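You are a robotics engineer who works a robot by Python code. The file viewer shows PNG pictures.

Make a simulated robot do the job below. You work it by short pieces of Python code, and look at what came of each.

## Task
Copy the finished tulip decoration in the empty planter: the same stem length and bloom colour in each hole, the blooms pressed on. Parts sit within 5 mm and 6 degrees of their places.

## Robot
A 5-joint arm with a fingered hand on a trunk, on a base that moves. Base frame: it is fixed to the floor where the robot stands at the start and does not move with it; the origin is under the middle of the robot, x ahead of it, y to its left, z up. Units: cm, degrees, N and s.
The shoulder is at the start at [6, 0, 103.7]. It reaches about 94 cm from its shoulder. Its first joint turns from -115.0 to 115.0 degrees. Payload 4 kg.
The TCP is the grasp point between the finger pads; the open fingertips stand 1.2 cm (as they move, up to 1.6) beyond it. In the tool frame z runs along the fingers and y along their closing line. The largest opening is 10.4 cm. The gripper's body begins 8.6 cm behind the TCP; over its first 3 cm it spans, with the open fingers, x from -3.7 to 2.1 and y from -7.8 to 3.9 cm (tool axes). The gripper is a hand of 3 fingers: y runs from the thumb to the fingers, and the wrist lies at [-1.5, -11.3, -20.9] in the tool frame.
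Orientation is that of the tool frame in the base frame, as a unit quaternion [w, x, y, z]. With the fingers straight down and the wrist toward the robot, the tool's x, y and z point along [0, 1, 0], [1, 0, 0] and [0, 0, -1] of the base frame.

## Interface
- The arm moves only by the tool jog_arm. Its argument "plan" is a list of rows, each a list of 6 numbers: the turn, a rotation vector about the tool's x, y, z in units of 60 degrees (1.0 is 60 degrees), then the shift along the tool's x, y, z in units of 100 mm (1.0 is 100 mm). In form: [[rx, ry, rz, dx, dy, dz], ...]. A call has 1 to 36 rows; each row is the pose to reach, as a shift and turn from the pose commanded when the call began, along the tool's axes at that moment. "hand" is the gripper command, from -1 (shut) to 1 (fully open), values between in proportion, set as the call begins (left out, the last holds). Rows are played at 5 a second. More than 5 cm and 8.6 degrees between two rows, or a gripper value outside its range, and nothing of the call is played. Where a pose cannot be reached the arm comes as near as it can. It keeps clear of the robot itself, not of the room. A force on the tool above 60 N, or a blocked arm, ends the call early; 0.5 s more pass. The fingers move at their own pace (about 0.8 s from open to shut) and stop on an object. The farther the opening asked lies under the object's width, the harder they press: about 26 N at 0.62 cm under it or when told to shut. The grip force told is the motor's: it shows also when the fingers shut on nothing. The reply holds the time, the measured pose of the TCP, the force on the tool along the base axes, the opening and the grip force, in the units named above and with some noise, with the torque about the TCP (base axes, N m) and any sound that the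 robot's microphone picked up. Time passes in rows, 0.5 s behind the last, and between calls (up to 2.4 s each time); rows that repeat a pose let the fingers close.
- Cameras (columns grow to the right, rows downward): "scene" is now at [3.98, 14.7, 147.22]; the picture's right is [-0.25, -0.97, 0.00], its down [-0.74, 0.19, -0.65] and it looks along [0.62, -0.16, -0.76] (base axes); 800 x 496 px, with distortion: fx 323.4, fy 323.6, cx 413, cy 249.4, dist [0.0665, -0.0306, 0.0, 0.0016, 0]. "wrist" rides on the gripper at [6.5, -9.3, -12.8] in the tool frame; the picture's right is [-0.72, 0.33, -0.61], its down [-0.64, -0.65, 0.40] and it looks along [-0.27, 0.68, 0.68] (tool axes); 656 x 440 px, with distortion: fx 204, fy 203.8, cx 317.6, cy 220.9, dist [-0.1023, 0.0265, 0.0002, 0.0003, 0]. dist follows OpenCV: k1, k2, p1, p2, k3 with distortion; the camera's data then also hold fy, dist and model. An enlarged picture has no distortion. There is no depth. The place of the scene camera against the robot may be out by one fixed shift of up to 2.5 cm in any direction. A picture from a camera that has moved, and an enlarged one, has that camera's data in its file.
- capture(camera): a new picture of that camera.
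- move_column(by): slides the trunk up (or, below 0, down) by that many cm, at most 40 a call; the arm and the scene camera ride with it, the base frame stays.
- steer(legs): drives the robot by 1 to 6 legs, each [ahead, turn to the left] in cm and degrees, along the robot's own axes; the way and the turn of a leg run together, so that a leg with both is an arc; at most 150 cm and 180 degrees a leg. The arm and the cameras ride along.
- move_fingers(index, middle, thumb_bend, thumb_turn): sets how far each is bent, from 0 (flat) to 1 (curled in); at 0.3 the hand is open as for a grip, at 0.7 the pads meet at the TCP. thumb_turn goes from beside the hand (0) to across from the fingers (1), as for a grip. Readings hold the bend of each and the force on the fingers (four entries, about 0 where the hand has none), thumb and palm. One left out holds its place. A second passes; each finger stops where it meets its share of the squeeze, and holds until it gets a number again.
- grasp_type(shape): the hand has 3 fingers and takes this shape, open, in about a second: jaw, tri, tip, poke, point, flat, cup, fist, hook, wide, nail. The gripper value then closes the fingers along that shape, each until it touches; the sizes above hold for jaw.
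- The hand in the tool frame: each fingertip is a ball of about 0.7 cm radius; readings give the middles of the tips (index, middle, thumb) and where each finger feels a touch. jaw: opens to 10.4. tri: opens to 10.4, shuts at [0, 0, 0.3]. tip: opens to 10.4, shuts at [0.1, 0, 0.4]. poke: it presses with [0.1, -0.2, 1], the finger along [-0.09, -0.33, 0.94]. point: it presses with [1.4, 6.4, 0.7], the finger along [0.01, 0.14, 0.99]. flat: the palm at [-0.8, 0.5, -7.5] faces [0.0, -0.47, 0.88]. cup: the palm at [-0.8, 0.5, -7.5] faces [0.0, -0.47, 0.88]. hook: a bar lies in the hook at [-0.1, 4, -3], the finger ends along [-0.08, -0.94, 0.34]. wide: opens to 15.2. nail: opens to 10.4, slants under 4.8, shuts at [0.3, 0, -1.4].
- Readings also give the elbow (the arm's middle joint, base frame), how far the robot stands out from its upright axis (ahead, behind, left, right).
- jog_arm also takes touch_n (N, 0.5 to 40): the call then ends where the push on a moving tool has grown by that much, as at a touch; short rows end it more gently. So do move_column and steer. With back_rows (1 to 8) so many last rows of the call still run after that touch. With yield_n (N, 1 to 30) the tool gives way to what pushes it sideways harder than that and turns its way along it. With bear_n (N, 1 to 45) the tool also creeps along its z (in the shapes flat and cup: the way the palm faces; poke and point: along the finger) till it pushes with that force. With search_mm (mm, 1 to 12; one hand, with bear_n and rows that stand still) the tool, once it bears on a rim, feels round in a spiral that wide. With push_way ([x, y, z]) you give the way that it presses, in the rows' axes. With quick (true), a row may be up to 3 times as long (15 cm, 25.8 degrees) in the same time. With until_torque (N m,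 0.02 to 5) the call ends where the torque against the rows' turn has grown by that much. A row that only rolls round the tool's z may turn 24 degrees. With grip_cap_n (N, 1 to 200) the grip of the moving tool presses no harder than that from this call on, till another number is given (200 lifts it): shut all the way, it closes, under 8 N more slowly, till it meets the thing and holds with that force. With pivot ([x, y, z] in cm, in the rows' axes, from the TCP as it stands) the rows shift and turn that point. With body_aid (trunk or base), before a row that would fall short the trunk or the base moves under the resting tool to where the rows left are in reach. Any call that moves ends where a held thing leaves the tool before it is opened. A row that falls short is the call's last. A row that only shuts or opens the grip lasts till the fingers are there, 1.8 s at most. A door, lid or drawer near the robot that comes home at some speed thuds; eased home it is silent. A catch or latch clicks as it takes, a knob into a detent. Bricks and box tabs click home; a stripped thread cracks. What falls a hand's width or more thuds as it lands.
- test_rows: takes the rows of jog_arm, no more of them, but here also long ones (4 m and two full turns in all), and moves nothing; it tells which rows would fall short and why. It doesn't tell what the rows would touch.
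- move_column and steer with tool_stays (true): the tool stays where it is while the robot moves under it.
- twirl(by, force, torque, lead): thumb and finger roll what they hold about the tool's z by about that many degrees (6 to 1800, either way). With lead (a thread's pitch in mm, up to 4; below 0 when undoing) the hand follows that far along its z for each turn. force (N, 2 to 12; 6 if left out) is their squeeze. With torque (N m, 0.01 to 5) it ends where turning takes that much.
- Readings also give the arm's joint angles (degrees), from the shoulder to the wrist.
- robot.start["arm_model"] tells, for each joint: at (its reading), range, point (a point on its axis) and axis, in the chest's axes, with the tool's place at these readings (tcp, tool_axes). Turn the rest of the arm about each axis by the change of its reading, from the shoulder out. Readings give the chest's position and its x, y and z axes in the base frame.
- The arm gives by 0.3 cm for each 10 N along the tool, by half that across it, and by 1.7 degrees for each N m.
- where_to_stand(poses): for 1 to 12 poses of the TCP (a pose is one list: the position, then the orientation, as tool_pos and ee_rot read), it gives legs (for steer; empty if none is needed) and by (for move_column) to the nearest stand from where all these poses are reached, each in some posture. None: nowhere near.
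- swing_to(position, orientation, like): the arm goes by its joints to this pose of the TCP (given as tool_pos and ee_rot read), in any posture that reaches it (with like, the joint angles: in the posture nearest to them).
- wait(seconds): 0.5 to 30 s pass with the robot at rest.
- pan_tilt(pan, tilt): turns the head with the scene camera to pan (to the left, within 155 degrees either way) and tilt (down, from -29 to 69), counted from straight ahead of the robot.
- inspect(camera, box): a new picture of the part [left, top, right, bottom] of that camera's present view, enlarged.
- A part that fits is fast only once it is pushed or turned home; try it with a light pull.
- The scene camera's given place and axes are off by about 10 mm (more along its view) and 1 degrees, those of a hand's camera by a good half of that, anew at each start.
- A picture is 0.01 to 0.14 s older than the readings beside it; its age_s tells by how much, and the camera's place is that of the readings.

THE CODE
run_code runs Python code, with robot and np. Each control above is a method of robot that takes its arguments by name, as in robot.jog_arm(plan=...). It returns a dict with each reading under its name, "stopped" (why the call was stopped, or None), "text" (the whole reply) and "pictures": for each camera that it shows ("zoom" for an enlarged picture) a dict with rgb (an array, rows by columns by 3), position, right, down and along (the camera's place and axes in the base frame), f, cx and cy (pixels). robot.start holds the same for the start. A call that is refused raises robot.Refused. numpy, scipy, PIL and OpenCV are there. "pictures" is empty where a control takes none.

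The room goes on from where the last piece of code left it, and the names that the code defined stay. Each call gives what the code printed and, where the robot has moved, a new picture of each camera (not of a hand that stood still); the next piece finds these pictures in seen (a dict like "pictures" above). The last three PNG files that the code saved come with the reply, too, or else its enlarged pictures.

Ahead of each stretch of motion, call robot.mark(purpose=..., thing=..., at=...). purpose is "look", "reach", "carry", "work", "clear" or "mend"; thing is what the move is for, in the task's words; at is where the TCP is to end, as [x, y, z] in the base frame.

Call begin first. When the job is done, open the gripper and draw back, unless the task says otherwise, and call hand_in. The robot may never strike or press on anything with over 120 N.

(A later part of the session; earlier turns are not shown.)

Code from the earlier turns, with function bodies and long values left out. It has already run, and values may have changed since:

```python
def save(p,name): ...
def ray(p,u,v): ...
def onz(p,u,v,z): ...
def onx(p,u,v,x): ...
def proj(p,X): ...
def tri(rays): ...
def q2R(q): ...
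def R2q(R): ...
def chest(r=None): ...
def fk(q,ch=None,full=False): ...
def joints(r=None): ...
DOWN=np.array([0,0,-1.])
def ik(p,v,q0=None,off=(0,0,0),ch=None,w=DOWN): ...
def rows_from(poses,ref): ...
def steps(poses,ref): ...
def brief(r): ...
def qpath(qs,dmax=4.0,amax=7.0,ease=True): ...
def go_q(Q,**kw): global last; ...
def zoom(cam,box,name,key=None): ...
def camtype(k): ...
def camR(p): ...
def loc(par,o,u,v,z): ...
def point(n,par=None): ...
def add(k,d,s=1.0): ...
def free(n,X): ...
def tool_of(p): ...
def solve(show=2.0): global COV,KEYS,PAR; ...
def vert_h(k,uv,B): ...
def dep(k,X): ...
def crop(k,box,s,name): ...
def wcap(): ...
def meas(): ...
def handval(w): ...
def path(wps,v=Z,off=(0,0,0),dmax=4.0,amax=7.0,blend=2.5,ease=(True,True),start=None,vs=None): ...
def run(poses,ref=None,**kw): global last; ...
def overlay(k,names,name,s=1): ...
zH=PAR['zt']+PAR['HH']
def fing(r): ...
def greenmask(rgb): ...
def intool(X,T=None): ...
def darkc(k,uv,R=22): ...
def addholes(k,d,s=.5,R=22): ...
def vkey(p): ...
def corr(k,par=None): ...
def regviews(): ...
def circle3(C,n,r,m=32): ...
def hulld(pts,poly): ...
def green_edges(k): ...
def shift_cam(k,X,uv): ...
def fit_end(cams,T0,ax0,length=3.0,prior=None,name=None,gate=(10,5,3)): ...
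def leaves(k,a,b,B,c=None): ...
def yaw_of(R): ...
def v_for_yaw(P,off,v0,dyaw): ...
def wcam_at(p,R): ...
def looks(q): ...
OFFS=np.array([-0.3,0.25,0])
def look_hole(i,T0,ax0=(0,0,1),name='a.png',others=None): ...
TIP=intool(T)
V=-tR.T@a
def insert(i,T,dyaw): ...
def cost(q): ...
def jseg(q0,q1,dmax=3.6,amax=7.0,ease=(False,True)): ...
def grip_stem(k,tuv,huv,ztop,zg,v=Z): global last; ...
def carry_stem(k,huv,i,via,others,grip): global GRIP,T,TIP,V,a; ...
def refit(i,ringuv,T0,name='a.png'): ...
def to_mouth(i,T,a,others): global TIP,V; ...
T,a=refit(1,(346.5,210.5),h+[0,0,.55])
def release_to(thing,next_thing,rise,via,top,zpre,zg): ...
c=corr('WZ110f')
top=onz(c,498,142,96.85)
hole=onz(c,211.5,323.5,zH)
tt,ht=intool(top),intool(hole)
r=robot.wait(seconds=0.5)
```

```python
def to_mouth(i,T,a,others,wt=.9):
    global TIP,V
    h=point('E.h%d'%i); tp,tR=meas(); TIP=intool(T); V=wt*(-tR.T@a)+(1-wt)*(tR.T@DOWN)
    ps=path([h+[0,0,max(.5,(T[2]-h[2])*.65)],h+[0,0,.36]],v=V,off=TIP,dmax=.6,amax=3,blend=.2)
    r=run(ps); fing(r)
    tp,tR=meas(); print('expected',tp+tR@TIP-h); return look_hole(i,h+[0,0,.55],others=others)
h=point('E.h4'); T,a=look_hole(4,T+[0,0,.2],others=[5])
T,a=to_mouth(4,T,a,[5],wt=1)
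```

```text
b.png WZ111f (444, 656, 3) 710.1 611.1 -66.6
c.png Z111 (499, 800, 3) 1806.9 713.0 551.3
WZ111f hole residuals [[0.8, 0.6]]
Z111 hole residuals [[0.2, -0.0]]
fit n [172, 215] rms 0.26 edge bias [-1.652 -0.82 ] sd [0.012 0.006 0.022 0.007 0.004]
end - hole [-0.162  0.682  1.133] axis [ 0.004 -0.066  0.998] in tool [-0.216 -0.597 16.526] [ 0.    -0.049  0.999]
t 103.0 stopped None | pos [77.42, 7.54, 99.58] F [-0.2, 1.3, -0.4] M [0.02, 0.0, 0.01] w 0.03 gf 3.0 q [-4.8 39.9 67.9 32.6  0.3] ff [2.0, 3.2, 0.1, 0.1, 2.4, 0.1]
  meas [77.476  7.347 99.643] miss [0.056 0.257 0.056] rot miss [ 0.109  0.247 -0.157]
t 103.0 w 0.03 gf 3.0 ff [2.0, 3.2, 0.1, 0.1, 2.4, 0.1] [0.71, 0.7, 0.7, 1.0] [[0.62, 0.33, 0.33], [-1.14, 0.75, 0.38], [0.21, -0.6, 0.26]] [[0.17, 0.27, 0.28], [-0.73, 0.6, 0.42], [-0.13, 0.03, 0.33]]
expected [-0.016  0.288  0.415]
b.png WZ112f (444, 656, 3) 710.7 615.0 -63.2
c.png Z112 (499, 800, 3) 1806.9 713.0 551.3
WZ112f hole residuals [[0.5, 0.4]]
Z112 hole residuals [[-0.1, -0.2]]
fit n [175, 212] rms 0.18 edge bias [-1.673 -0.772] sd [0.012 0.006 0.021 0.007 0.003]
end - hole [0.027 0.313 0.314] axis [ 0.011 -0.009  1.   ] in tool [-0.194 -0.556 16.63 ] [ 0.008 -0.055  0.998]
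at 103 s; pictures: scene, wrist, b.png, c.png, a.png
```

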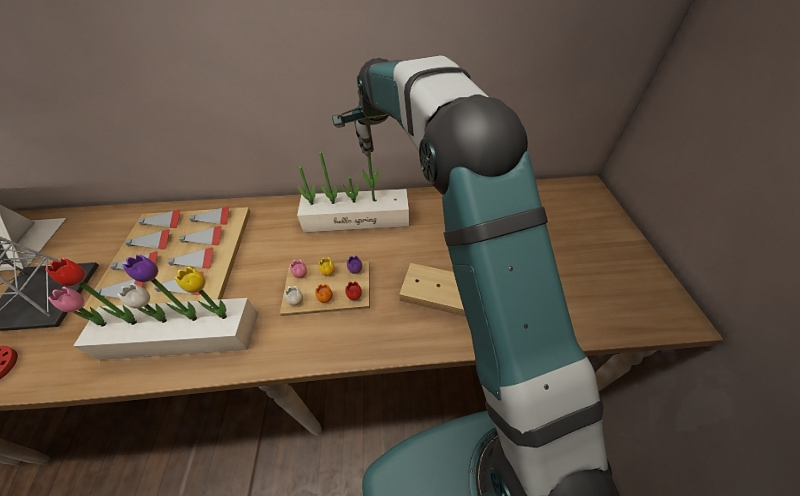

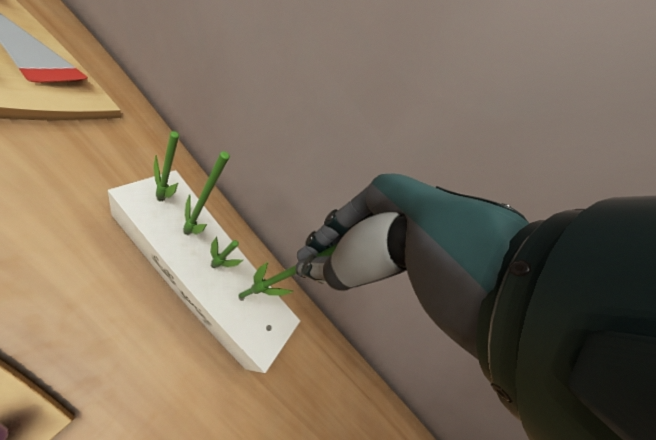

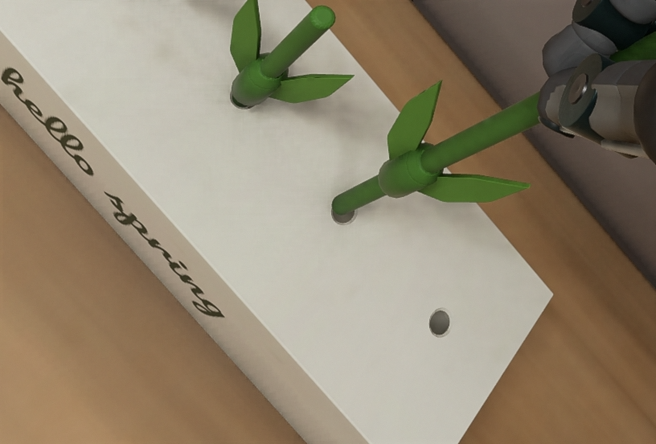

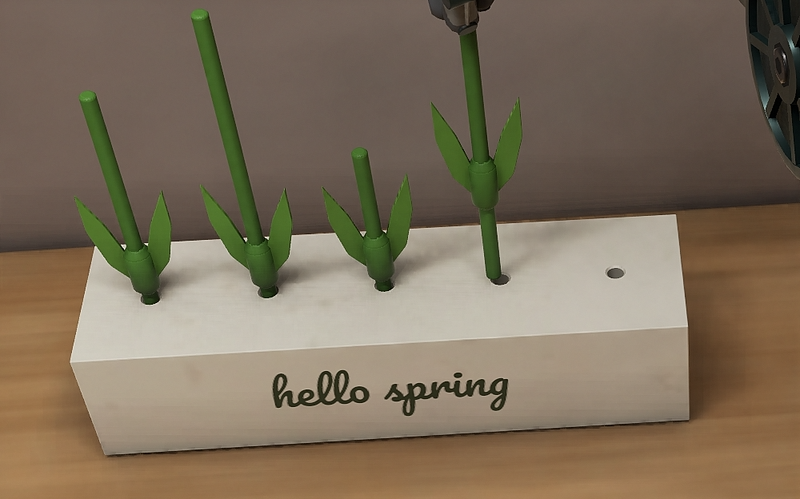

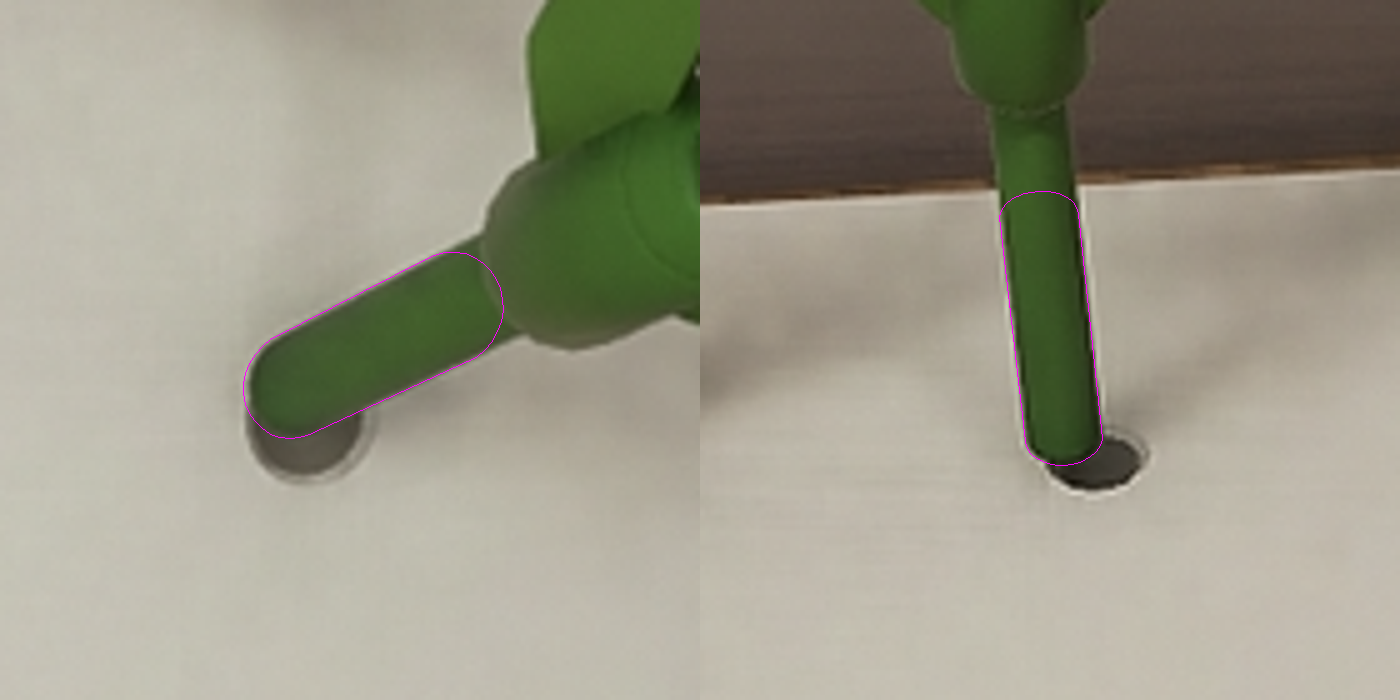

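```python
def nudge(i,T,others):
    h=point('E.h%d'%i); tp,tR=meas(); Vn=tR.T@DOWN; tip=intool(T)
    ps=path([[h[0],h[1],T[2]-.03]],v=Vn,off=tip); r=run(ps); return look_hole(i,h+[0,0,T[2]-h[2]+.2],others=others)
T,a=nudge(4,T,[5])
kw,ks=look_hole.keys
```

```text
t 103.5 stopped None | pos [77.33, 7.25, 99.49] F [-0.2, 0.1, 0.1] M [-0.03, -0.01, -0.01] w 0.03 gf 2.6 q [-4.6 39.8 68.3 32.3  0.2] ff [2.1, 3.1, 0.1, 0.0, 2.4, 0.0]
  meas [77.406  7.217 99.524] miss [-0.043  0.184 -0.089] rot miss [-0.079 -0.074  0.095]
b.png WZ113f (444, 656, 3) 711.9 615.3 -59.9
c.png Z113 (499, 800, 3) 1806.9 713.0 551.3
WZ113f hole residuals [[-1.6, -1.5]]
Z113 hole residuals [[0.1, -0.2]]
fit n [179, 211] rms 0.19 edge bias [-1.63  -0.777] sd [0.013 0.006 0.022 0.009 0.004]
end - hole [-0.01   0.015  0.139] axis [ 0.021 -0.009  1.   ] in tool [-0.34  -0.559 16.686] [ 0.011 -0.066  0.998]
at 104 s; pictures: scene, wrist, b.png, c.png, a.png
```

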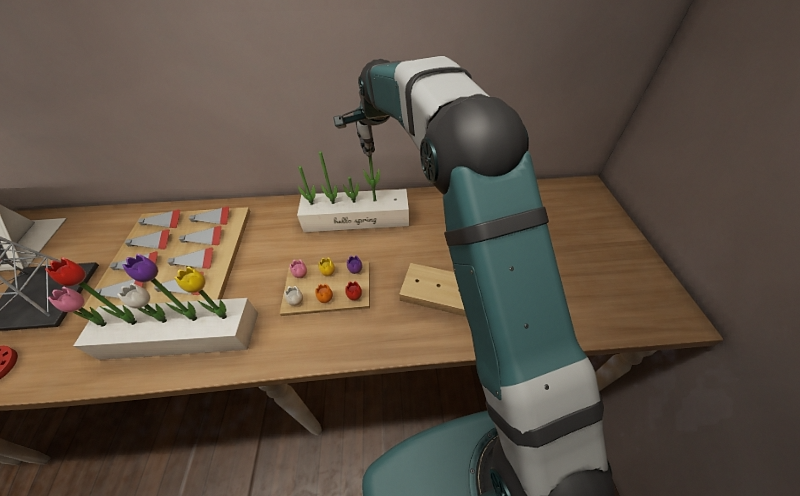

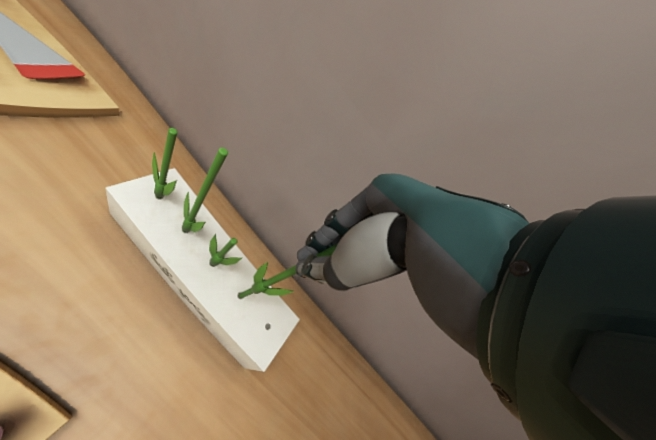

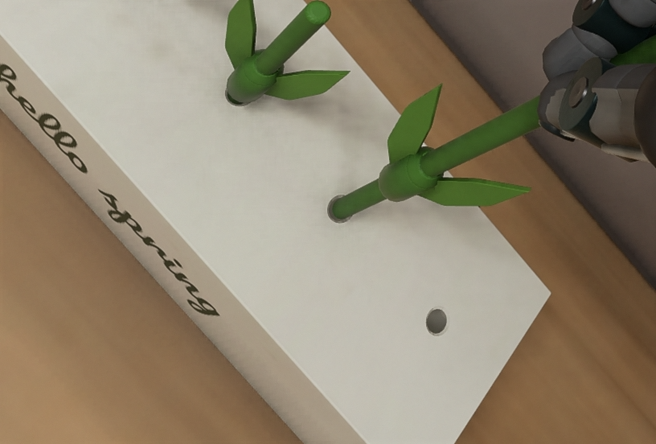

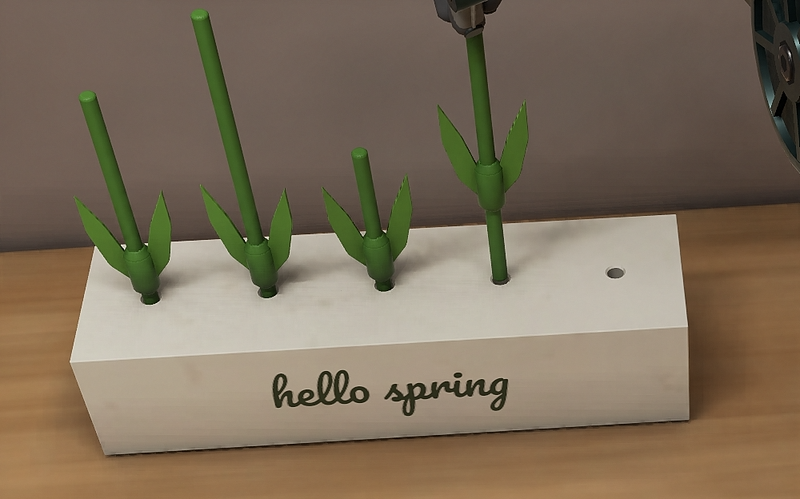

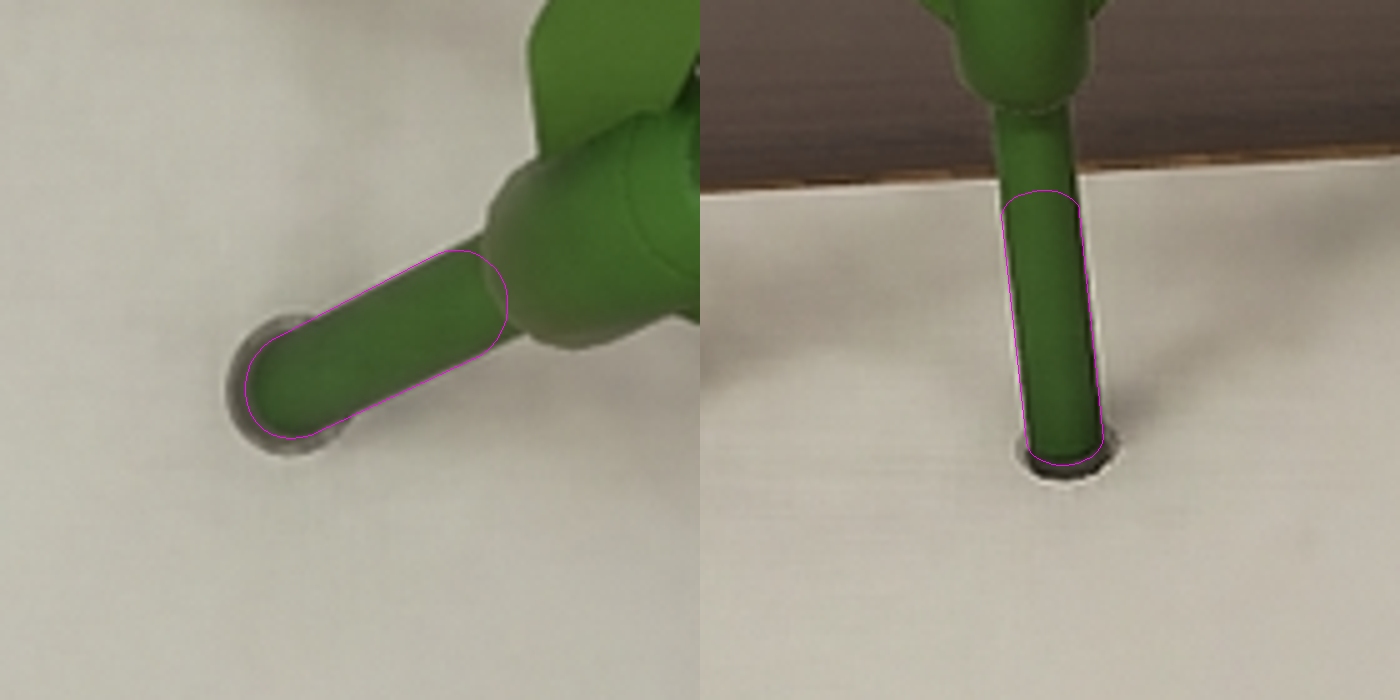

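```python
leaves(kw,(442,84),(532,190),T+a*10.7); leaves(ks,(439,104),(525,100),T+a*10.7)
insert(4,T,-4)
```

```text
leaves z 93.70 off 0.03 span 4.23 yaw -9.7
leaves z 93.60 off 0.09 span 4.10 yaw -10.6
t 106.8 stopped stopped in row 12: the force on the tool changed by as much as was asked; the commanded pose now lies on the row's line, as far along as the tool got | pos [77.51, 7.33, 95.32] F [-0.4, -0.6, 0.4] M [-0.03, 0.01, -0.03] w 0.03 gf 2.5 q [-4.4 41.7 72.2 26.1  4.7] ff [2.1, 3.5, 0.1, 0.0, 2.5, 0.0]
  meas [77.457  7.176 95.377] miss [ 0.021 -0.033  0.224] rot miss [-0.042 -0.305  0.021]
t 106.8 w 0.03 gf 2.5 ff [2.1, 3.5, 0.1, 0.0, 2.5, 0.0] [0.71, 0.7, 0.7, 1.0] [[0.62, 0.33, 0.33], [-1.14, 0.75, 0.38], [0.21, -0.6, 0.26]] [[0.09, 0.27, 0.21], [-0.68, 0.48, 0.36], [-0.16, 0.0, 0.36]]
depth -4.023728841512806
a.png WZ114f (444, 656, 3) 726.7 524.6 -32.6
b.png Z114 (499, 800, 3) 1713.2 722.7 600.8
at 107 s; pictures: scene, wrist, a.png, b.png
```

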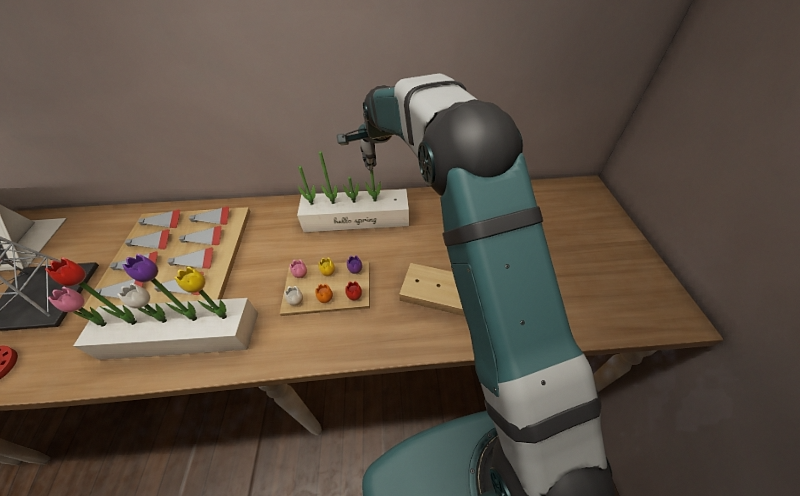

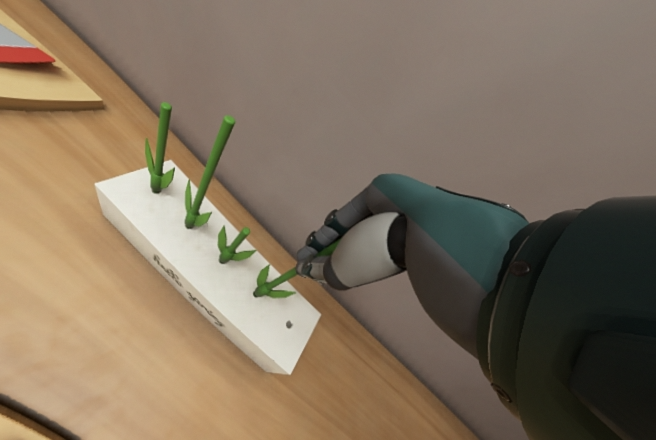

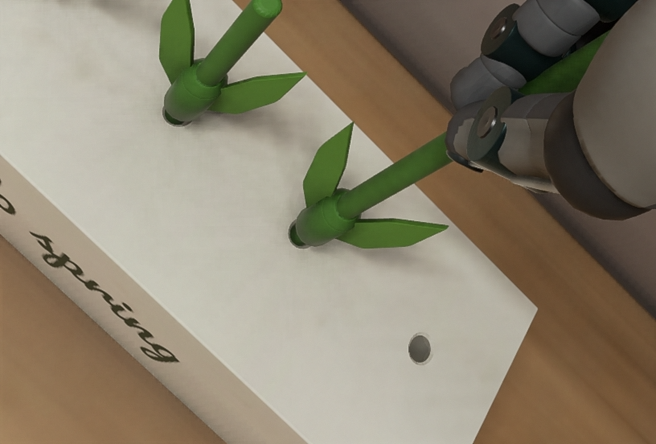

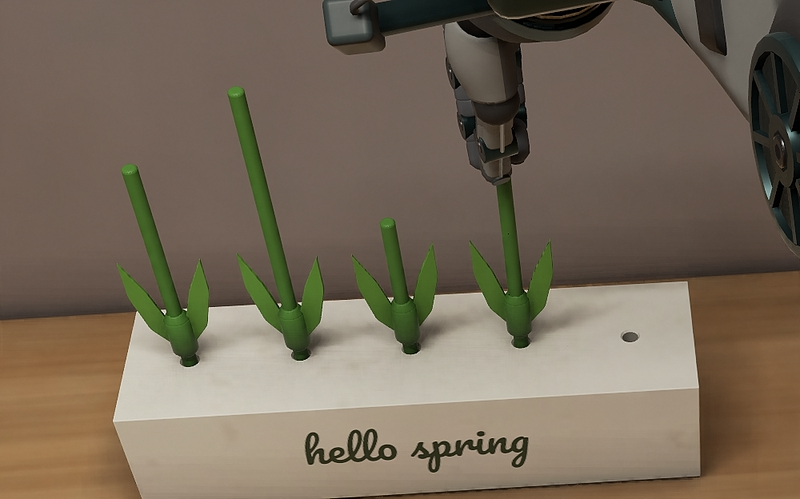

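```python
s4=np.array([41.68,-12.25,88.85]); V4=np.array([0,.028,1])
tp,tR=meas(); Vn=tR.T@DOWN; G=tp+tR@OFFS
robot.mark(purpose='clear',thing='long stem',at=[float(x) for x in tp+[0,0,6.3]])
ps=path([G+[0,0,6.3]],v=Vn,off=OFFS,dmax=2.6,ease=(True,False))
r=run([(tp,tR)]*2+ps,hand=handval(2.5))
robot.mark(purpose='reach',thing='short stem',at=[41.6,-11.9,87.7])
ps=path([[70,4.5,102],[s4[0]+.3,s4[1],94],[s4[0],s4[1],89.3]],v=V4,off=OFFS,dmax=3.8,blend=[3,2.5],ease=(False,True)); print(path.Q[-1])
r=run(ps); fing(r)
zoom('wrist',[215,195,365,325],'a.png','WZ120f'); zoom('scene',[280,135,423,230],'b.png','Z120')
```

```text
t 109.0 stopped None | pos [77.52, 7.34, 101.73] F [-0.9, -0.4, -0.2] M [-0.02, 0.01, -0.01] w 2.54 gf 0.1 q [-4.4 38.8 66.4 34.7  4.7] ff [0.1, 0.0, 0.0, 0.1, 0.0, 0.1]
  meas [ 77.557   7.232 101.906] miss [0.1   0.056 0.229] rot miss [-0.01   0.013 -0.089]
[ 20.629  -0.107 145.72   -1.004  -0.014]
t 112.0 stopped None | pos [41.68, -11.91, 88.94] F [0.0, 0.1, 0.1] M [0.03, -0.02, 0.0] w 2.54 gf 0.0 q [ 20.8   0.7 145.7  -1.7  -0.4] ff [0.1, 0.0, 0.0, 0.0, 0.0, 0.0]
  meas [ 41.821 -12.028  88.932] miss [ 0.269 -0.147 -0.375] rot miss [-0.139  0.234  0.226]
t 112.0 w 2.54 gf 0.0 ff [0.1, 0.0, 0.0, 0.0, 0.0, 0.0] [0.61, 0.6, 0.61, 1.0] [[0.64, 2.07, 0.43], [-1.15, 1.88, 0.37], [0.07, -1.9, 0.31]] None
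a.png WZ120f (444, 656, 3) 664.3 424.0 86.8
b.png Z120 (499, 800, 3) 1713.2 722.7 600.8
at 112 s; pictures: scene, wrist, a.png, b.png
```

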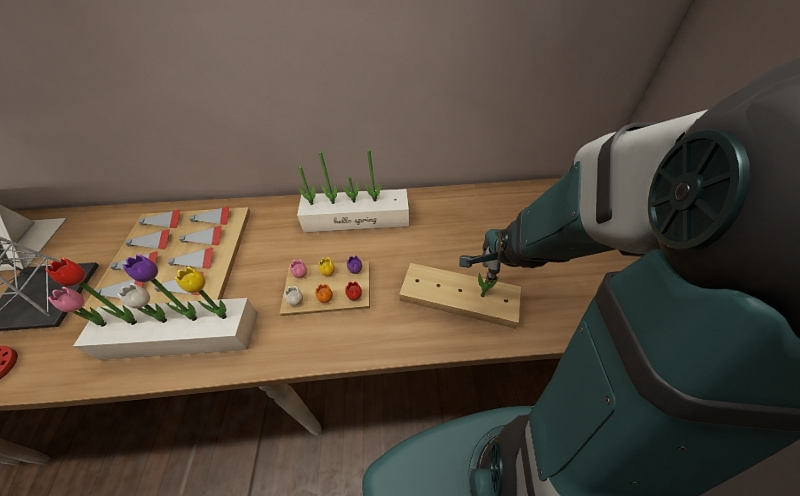

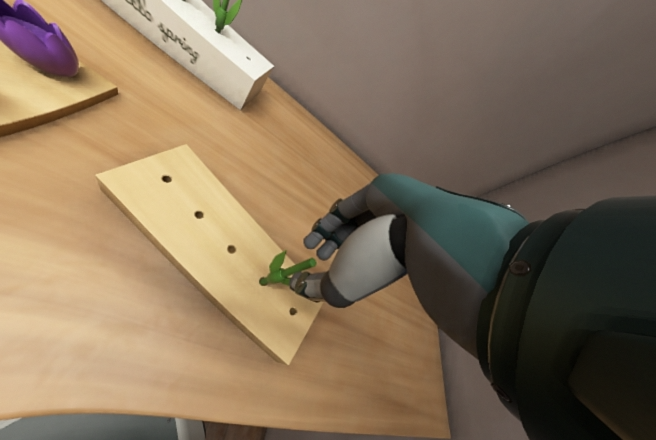

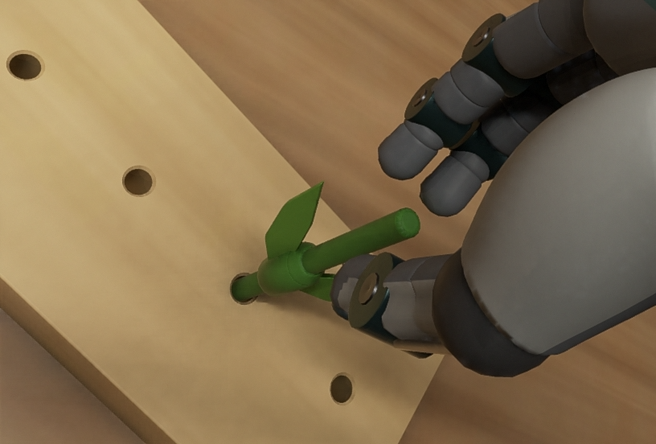

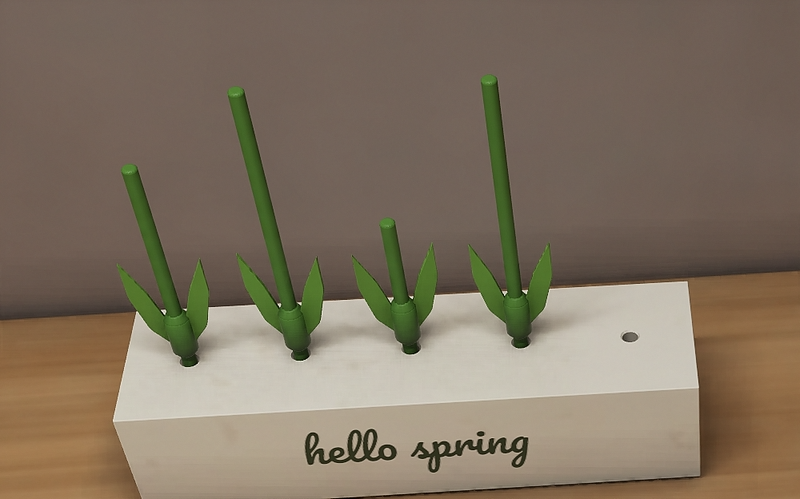

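```python
leaves('Z120',(469,244),(550,241),point('E.h4'))
c=corr('WZ120f'); top=onz(c,406.5,222.5,88.85); hole=onz(c,246,288,zH); print(top,hole,intool(top),intool(hole))
OFFS=np.array([-0.36,0.3,0]); g=.8*top+.2*hole
ps=path([[g[0],g[1],87.6]],v=V4,off=OFFS,dmax=.9); print(path.Q[-1])
r=run(ps,hand=handval(1.4)); fing(r)
zoom('wrist',[215,195,365,325],'a.png','WZ121f')
overlay('WZ121f',[top,hole,meas()[0]+meas()[1]@np.array([-.33,.28,-1.25])],'a.png',2)
```

```text
leaves z 89.56 off 0.04 span 4.21 yaw -11.6
[ 41.811 -12.276  88.85 ] [ 41.818 -12.364  78.736] [-0.236  0.079  0.081] [-0.278  0.43  10.189]
[ 20.526   3.061 146.256  -4.722  -0.016]
t 113.3 stopped None | pos [41.5, -11.65, 87.75] F [-0.1, 0.3, 0.5] M [0.0, 0.01, -0.02] w 1.43 gf 0.1 q [ 20.5   2.3 146.7  -4.3   0.2] ff [0.0, 0.0, 0.0, 0.1, 0.0, 0.1]
  meas [ 41.581 -11.751  87.782] miss [-0.077  0.1    0.174] rot miss [ 0.263  0.006 -0.203]
t 113.3 w 1.43 gf 0.1 ff [0.0, 0.0, 0.0, 0.1, 0.0, 0.1] [0.64, 0.65, 0.64, 1.0] [[0.64, 1.41, 0.43], [-1.07, 1.44, 0.41], [-0.06, -1.47, 0.31]] None
a.png WZ121f (444, 656, 3) 664.3 424.0 86.8
WZ121f [ 41.81 -12.28  88.85] [442.8 205.3]
WZ121f [ 41.82 -12.36  78.74] [269.5 278.9]
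WZ121f [ 41.76 -12.18  89.02] [443.9 204.3]
at 113 s; pictures: scene, wrist, a.png
```

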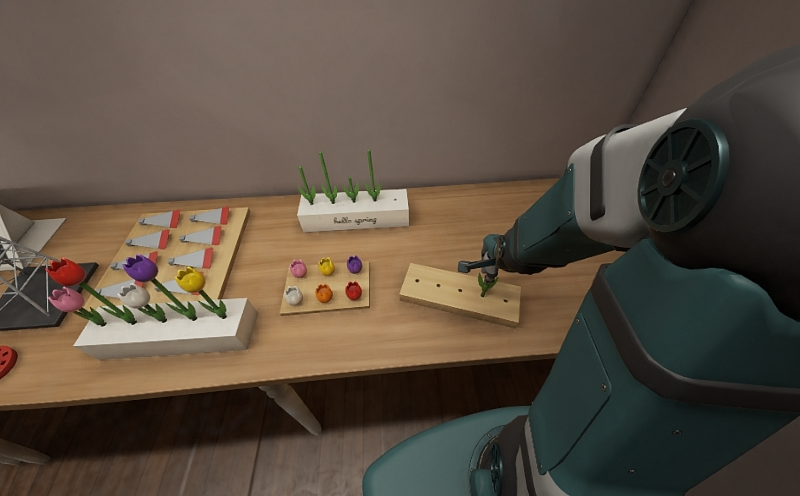

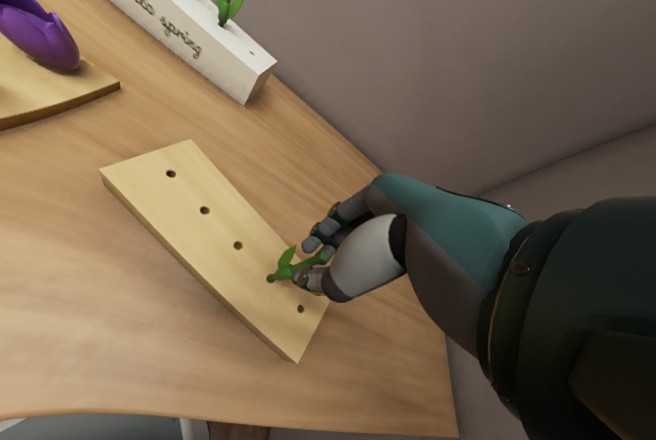

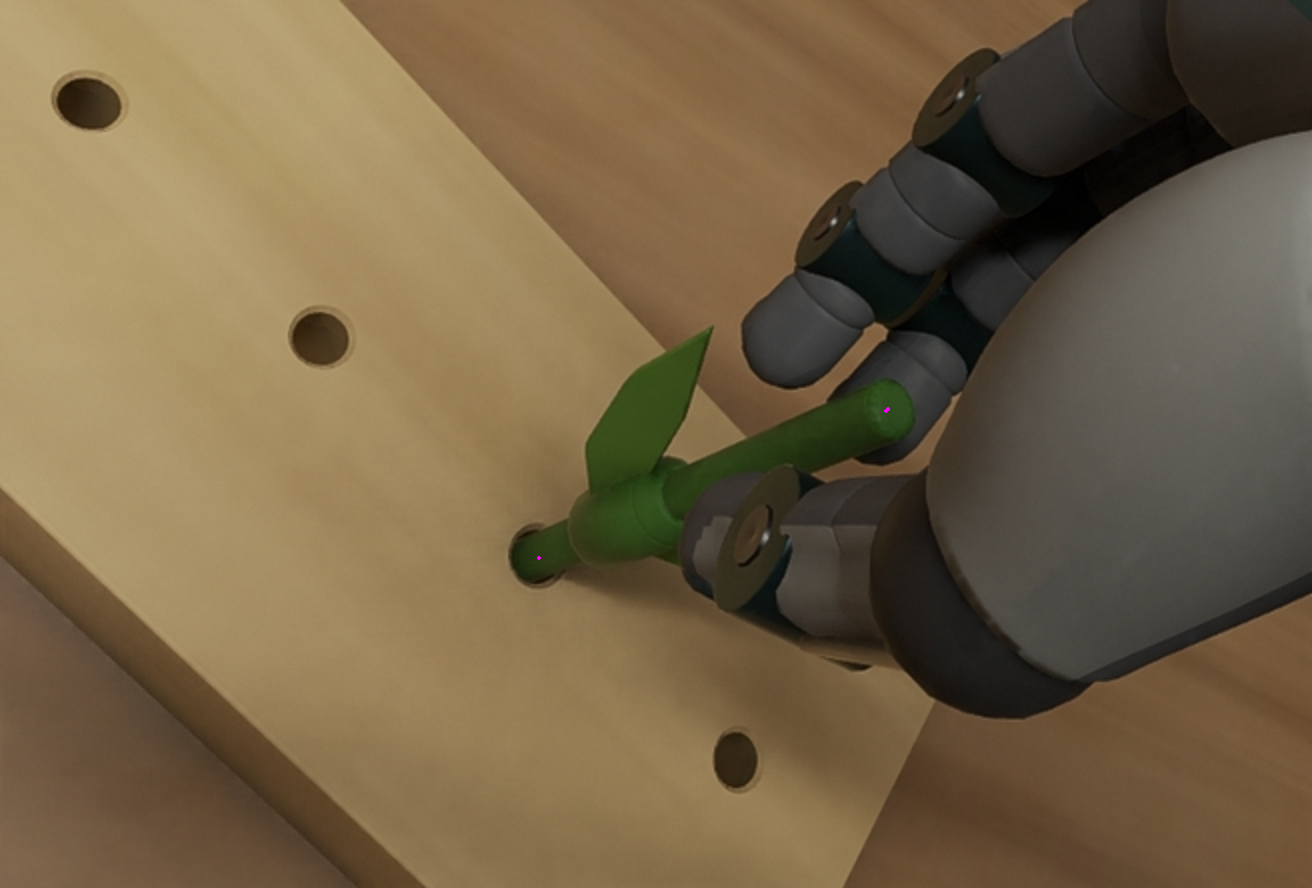

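```python
r=robot.jog_arm(plan=[[0,0,0,0,0,0]]*7,hand=-1,grip_cap_n=2.5); last=r; fing(r)
zoom('wrist',[215,195,365,325],'a.png','WZ122f')
```

```text
t 115.2 w 0.03 gf 2.6 ff [1.5, 2.9, 0.1, 0.0, 2.8, 0.0] [0.7, 0.7, 0.7, 1.0] [[0.65, 0.28, 0.44], [-1.13, 0.56, 0.46], [0.16, -0.85, 0.32]] [[0.13, 0.06, 0.35], [-0.51, 0.3, 0.54], [-0.19, -0.28, 0.31]]
a.png WZ122f (444, 656, 3) 664.3 424.0 86.8
at 115 s; pictures: scene, wrist, a.png
```

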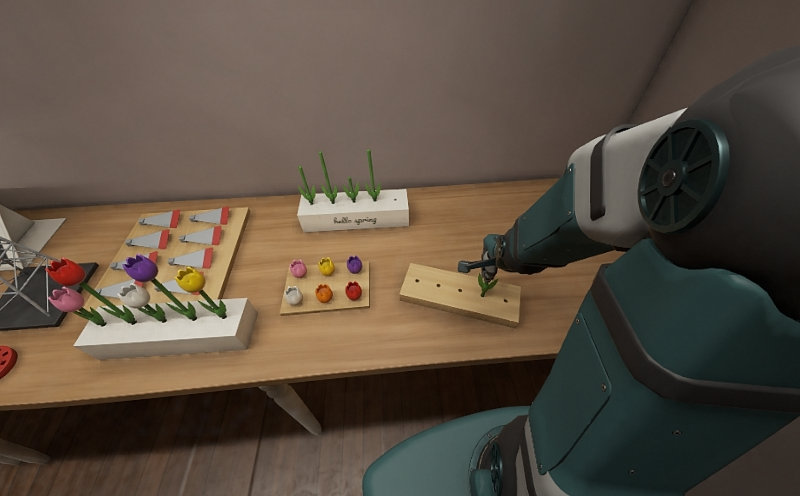

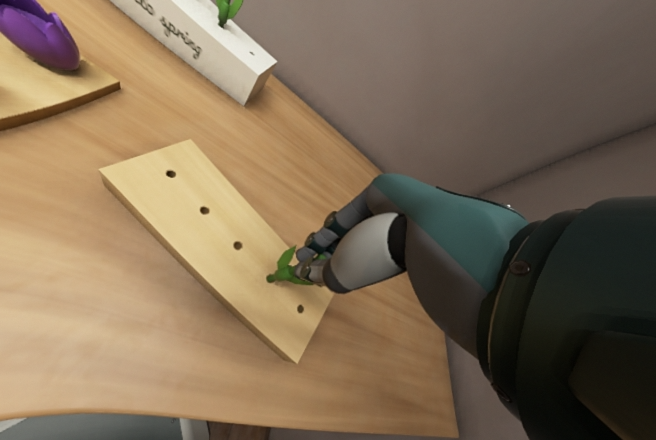

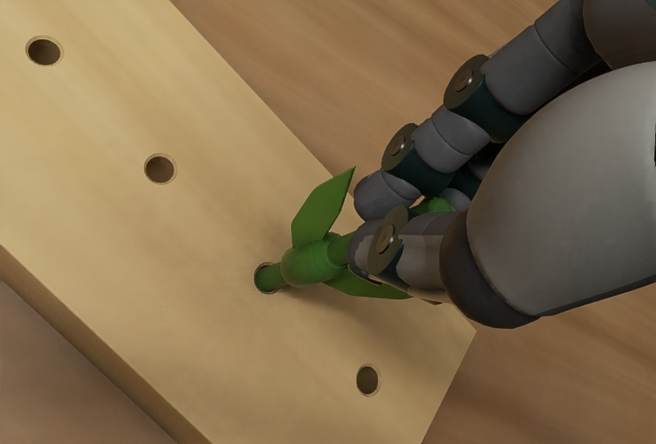

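```python
carry_stem.thing='short stem'
carry_stem('WZ122f',(268.5,277.5),5,[[49,-10,86],[70,-0.2,87]],[4],[-0.3,0.15,0.4])
h=point('E.h5'); kw,ks=look_hole.keys; u=proj(corr(kw),h)[0].astype(int); print(u-40,proj(corr(kw),h+[0,0,.08])); crop(kw,(u[0]-40,u[1]-40,u[0]+40,u[1]+40),10,'a.png')
```

```text
[-0.021  0.053  1.   ] [-0.522  0.725 11.226]
[ 0.246 -3.883 68.207 -0.777  0.827] [ 20.715  42.97  145.431  34.846   2.09 ]
t 118.7 stopped None | pos [75.99, 1.33, 95.29] F [0.0, -0.3, -1.3] M [0.01, 0.02, 0.0] w 0.03 gf 3.0 q [ 0.2 42.  69.8 34.5  2.1] ff [1.2, 2.6, 0.0, 0.0, 2.5, 0.1]
  meas [76.021  1.312 95.34 ] miss [-0.438  0.042  0.092] rot miss [0.004 0.164 0.004]
t 118.7 w 0.03 gf 3.0 ff [1.2, 2.6, 0.0, 0.0, 2.5, 0.1] [0.7, 0.7, 0.7, 1.0] [[0.65, 0.28, 0.44], [-1.07, 0.48, 0.42], [0.11, -0.85, 0.22]] [[0.12, 0.21, 0.36], [-0.58, 0.33, 0.33], [-0.25, -0.18, 0.33]]
expected [-0.47   0.043  1.392]
b.png WZ115f (444, 656, 3) 731.2 544.6 -4.0
c.png Z115 (499, 800, 3) 1806.9 713.0 551.3
WZ115f hole residuals [[1.4, -4.0]]
Z115 hole residuals []
fit n [226, 218] rms 0.34 edge bias [-1.418 -0.842] sd [0.012 0.008 0.023 0.008 0.005]
end - hole [-0.638  0.491  1.227] axis [ 0.051 -0.068  0.996] in tool [-0.084  0.552 11.41 ] [0.045 0.003 0.999]
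[298 175] [[339.131 214.747]]
at 119 s; pictures: scene, wrist, b.png, c.png, a.png
```

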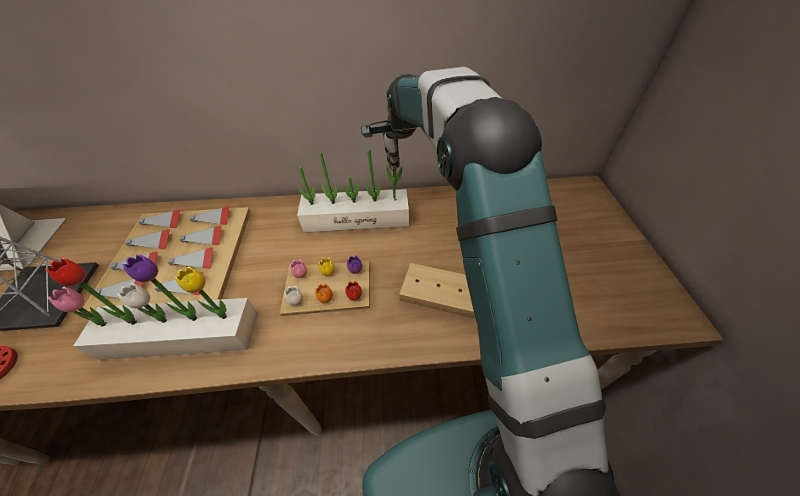

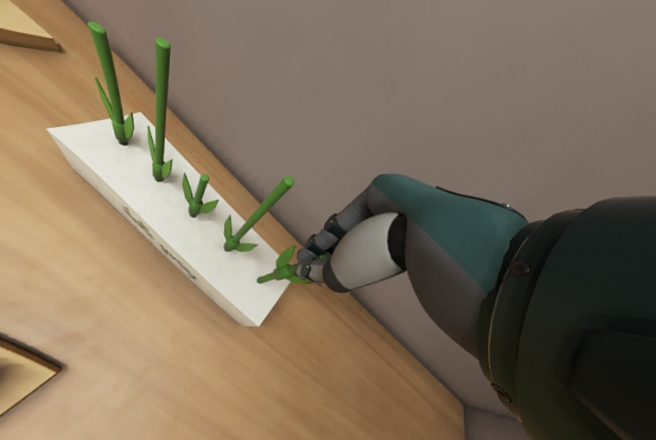

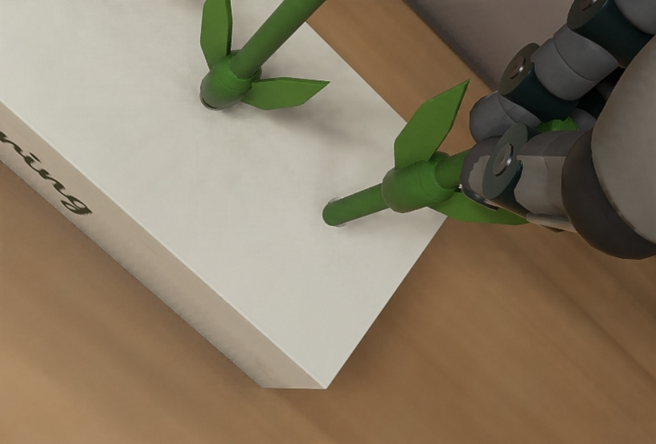

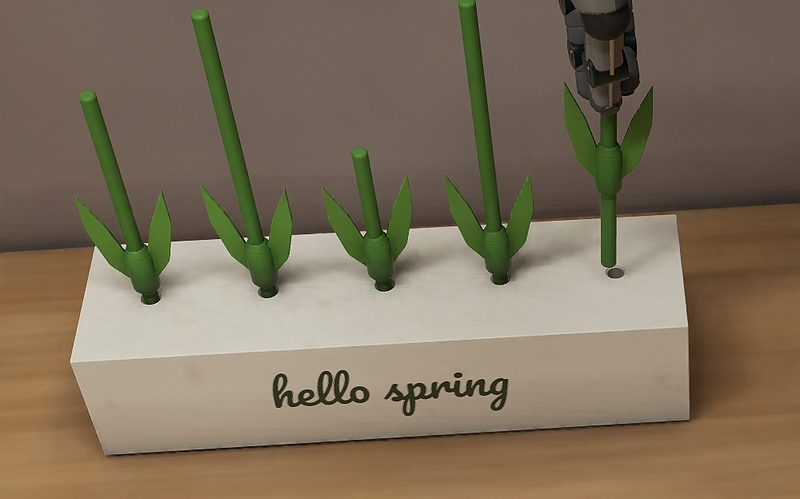

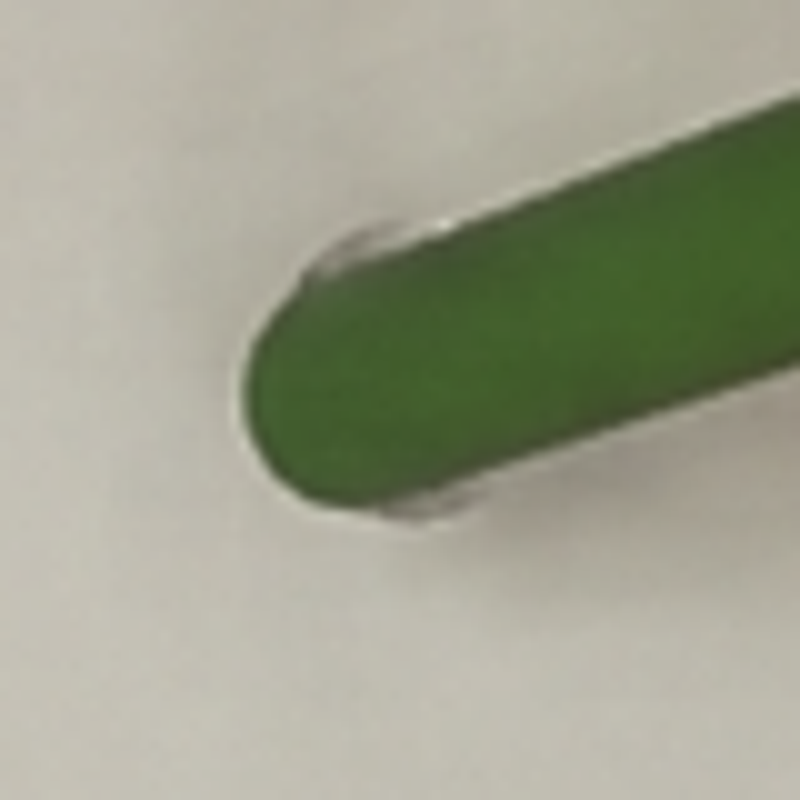

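```python
T,a=refit(5,(339.5,211.6),T,name='c.png')
leaves(ks,(565,82),(653,85),T+a*10.7)
T,a=to_mouth(5,T,a,[4],wt=.85)
kw,ks=look_hole.keys; u=proj(corr(kw),h)[0].astype(int); print(u-40,proj(corr(kw),h+[0,0,.08])); crop(kw,(u[0]-40,u[1]-40,u[0]+40,u[1]+40),10,'b.png')
```

```text
ring residual 0.36877085185938085 -3.146787680960216
fit n [227, 218] rms 0.35 edge bias [-1.367 -0.836] sd [0.012 0.008 0.024 0.008 0.006]
end - hole [-0.576  0.461  1.165] axis [ 0.053 -0.069  0.996] in tool [-0.113  0.618 11.467] [0.047 0.001 0.999]
leaves z 94.42 off 0.06 span 4.20 yaw -18.3
t 120.2 stopped None | pos [76.26, 1.47, 94.28] F [-0.1, -0.5, 0.7] M [-0.01, 0.01, 0.0] w 0.03 gf 2.4 q [-0.1 41.4 73.  28.9 -3.7] ff [1.2, 2.6, 0.0, 0.0, 2.5, 0.0]
  meas [76.307  1.333 94.539] miss [ 0.274 -0.151  0.028] rot miss [-0.107 -0.236 -0.04 ]
t 120.2 w 0.03 gf 2.4 ff [1.2, 2.6, 0.0, 0.0, 2.5, 0.0] [0.7, 0.7, 0.7, 1.0] [[0.65, 0.28, 0.44], [-1.07, 0.48, 0.42], [0.11, -0.85, 0.22]] [[0.13, 0.25, 0.43], [-0.65, 0.29, 0.41], [-0.28, -0.17, 0.37]]
expected [ 0.321 -0.172  0.392]
b.png WZ116f (444, 656, 3) 727.4 566.6 -14.8
c.png Z116 (499, 800, 3) 1806.9 713.0 551.3
WZ116f hole residuals [[4.1, -3.3]]
Z116 hole residuals []
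fit n [215, 204] rms 0.21 edge bias [-1.726 -0.931] sd [0.013 0.008 0.022 0.008 0.005]
end - hole [ 0.217 -0.024  0.397] axis [-0.017  0.     1.   ] in tool [ 0.041  0.523 11.456] [0.038 0.022 0.999]
[300 171] [[341.797 211.563]]
at 120 s; pictures: scene, wrist, c.png, a.png, b.png
```

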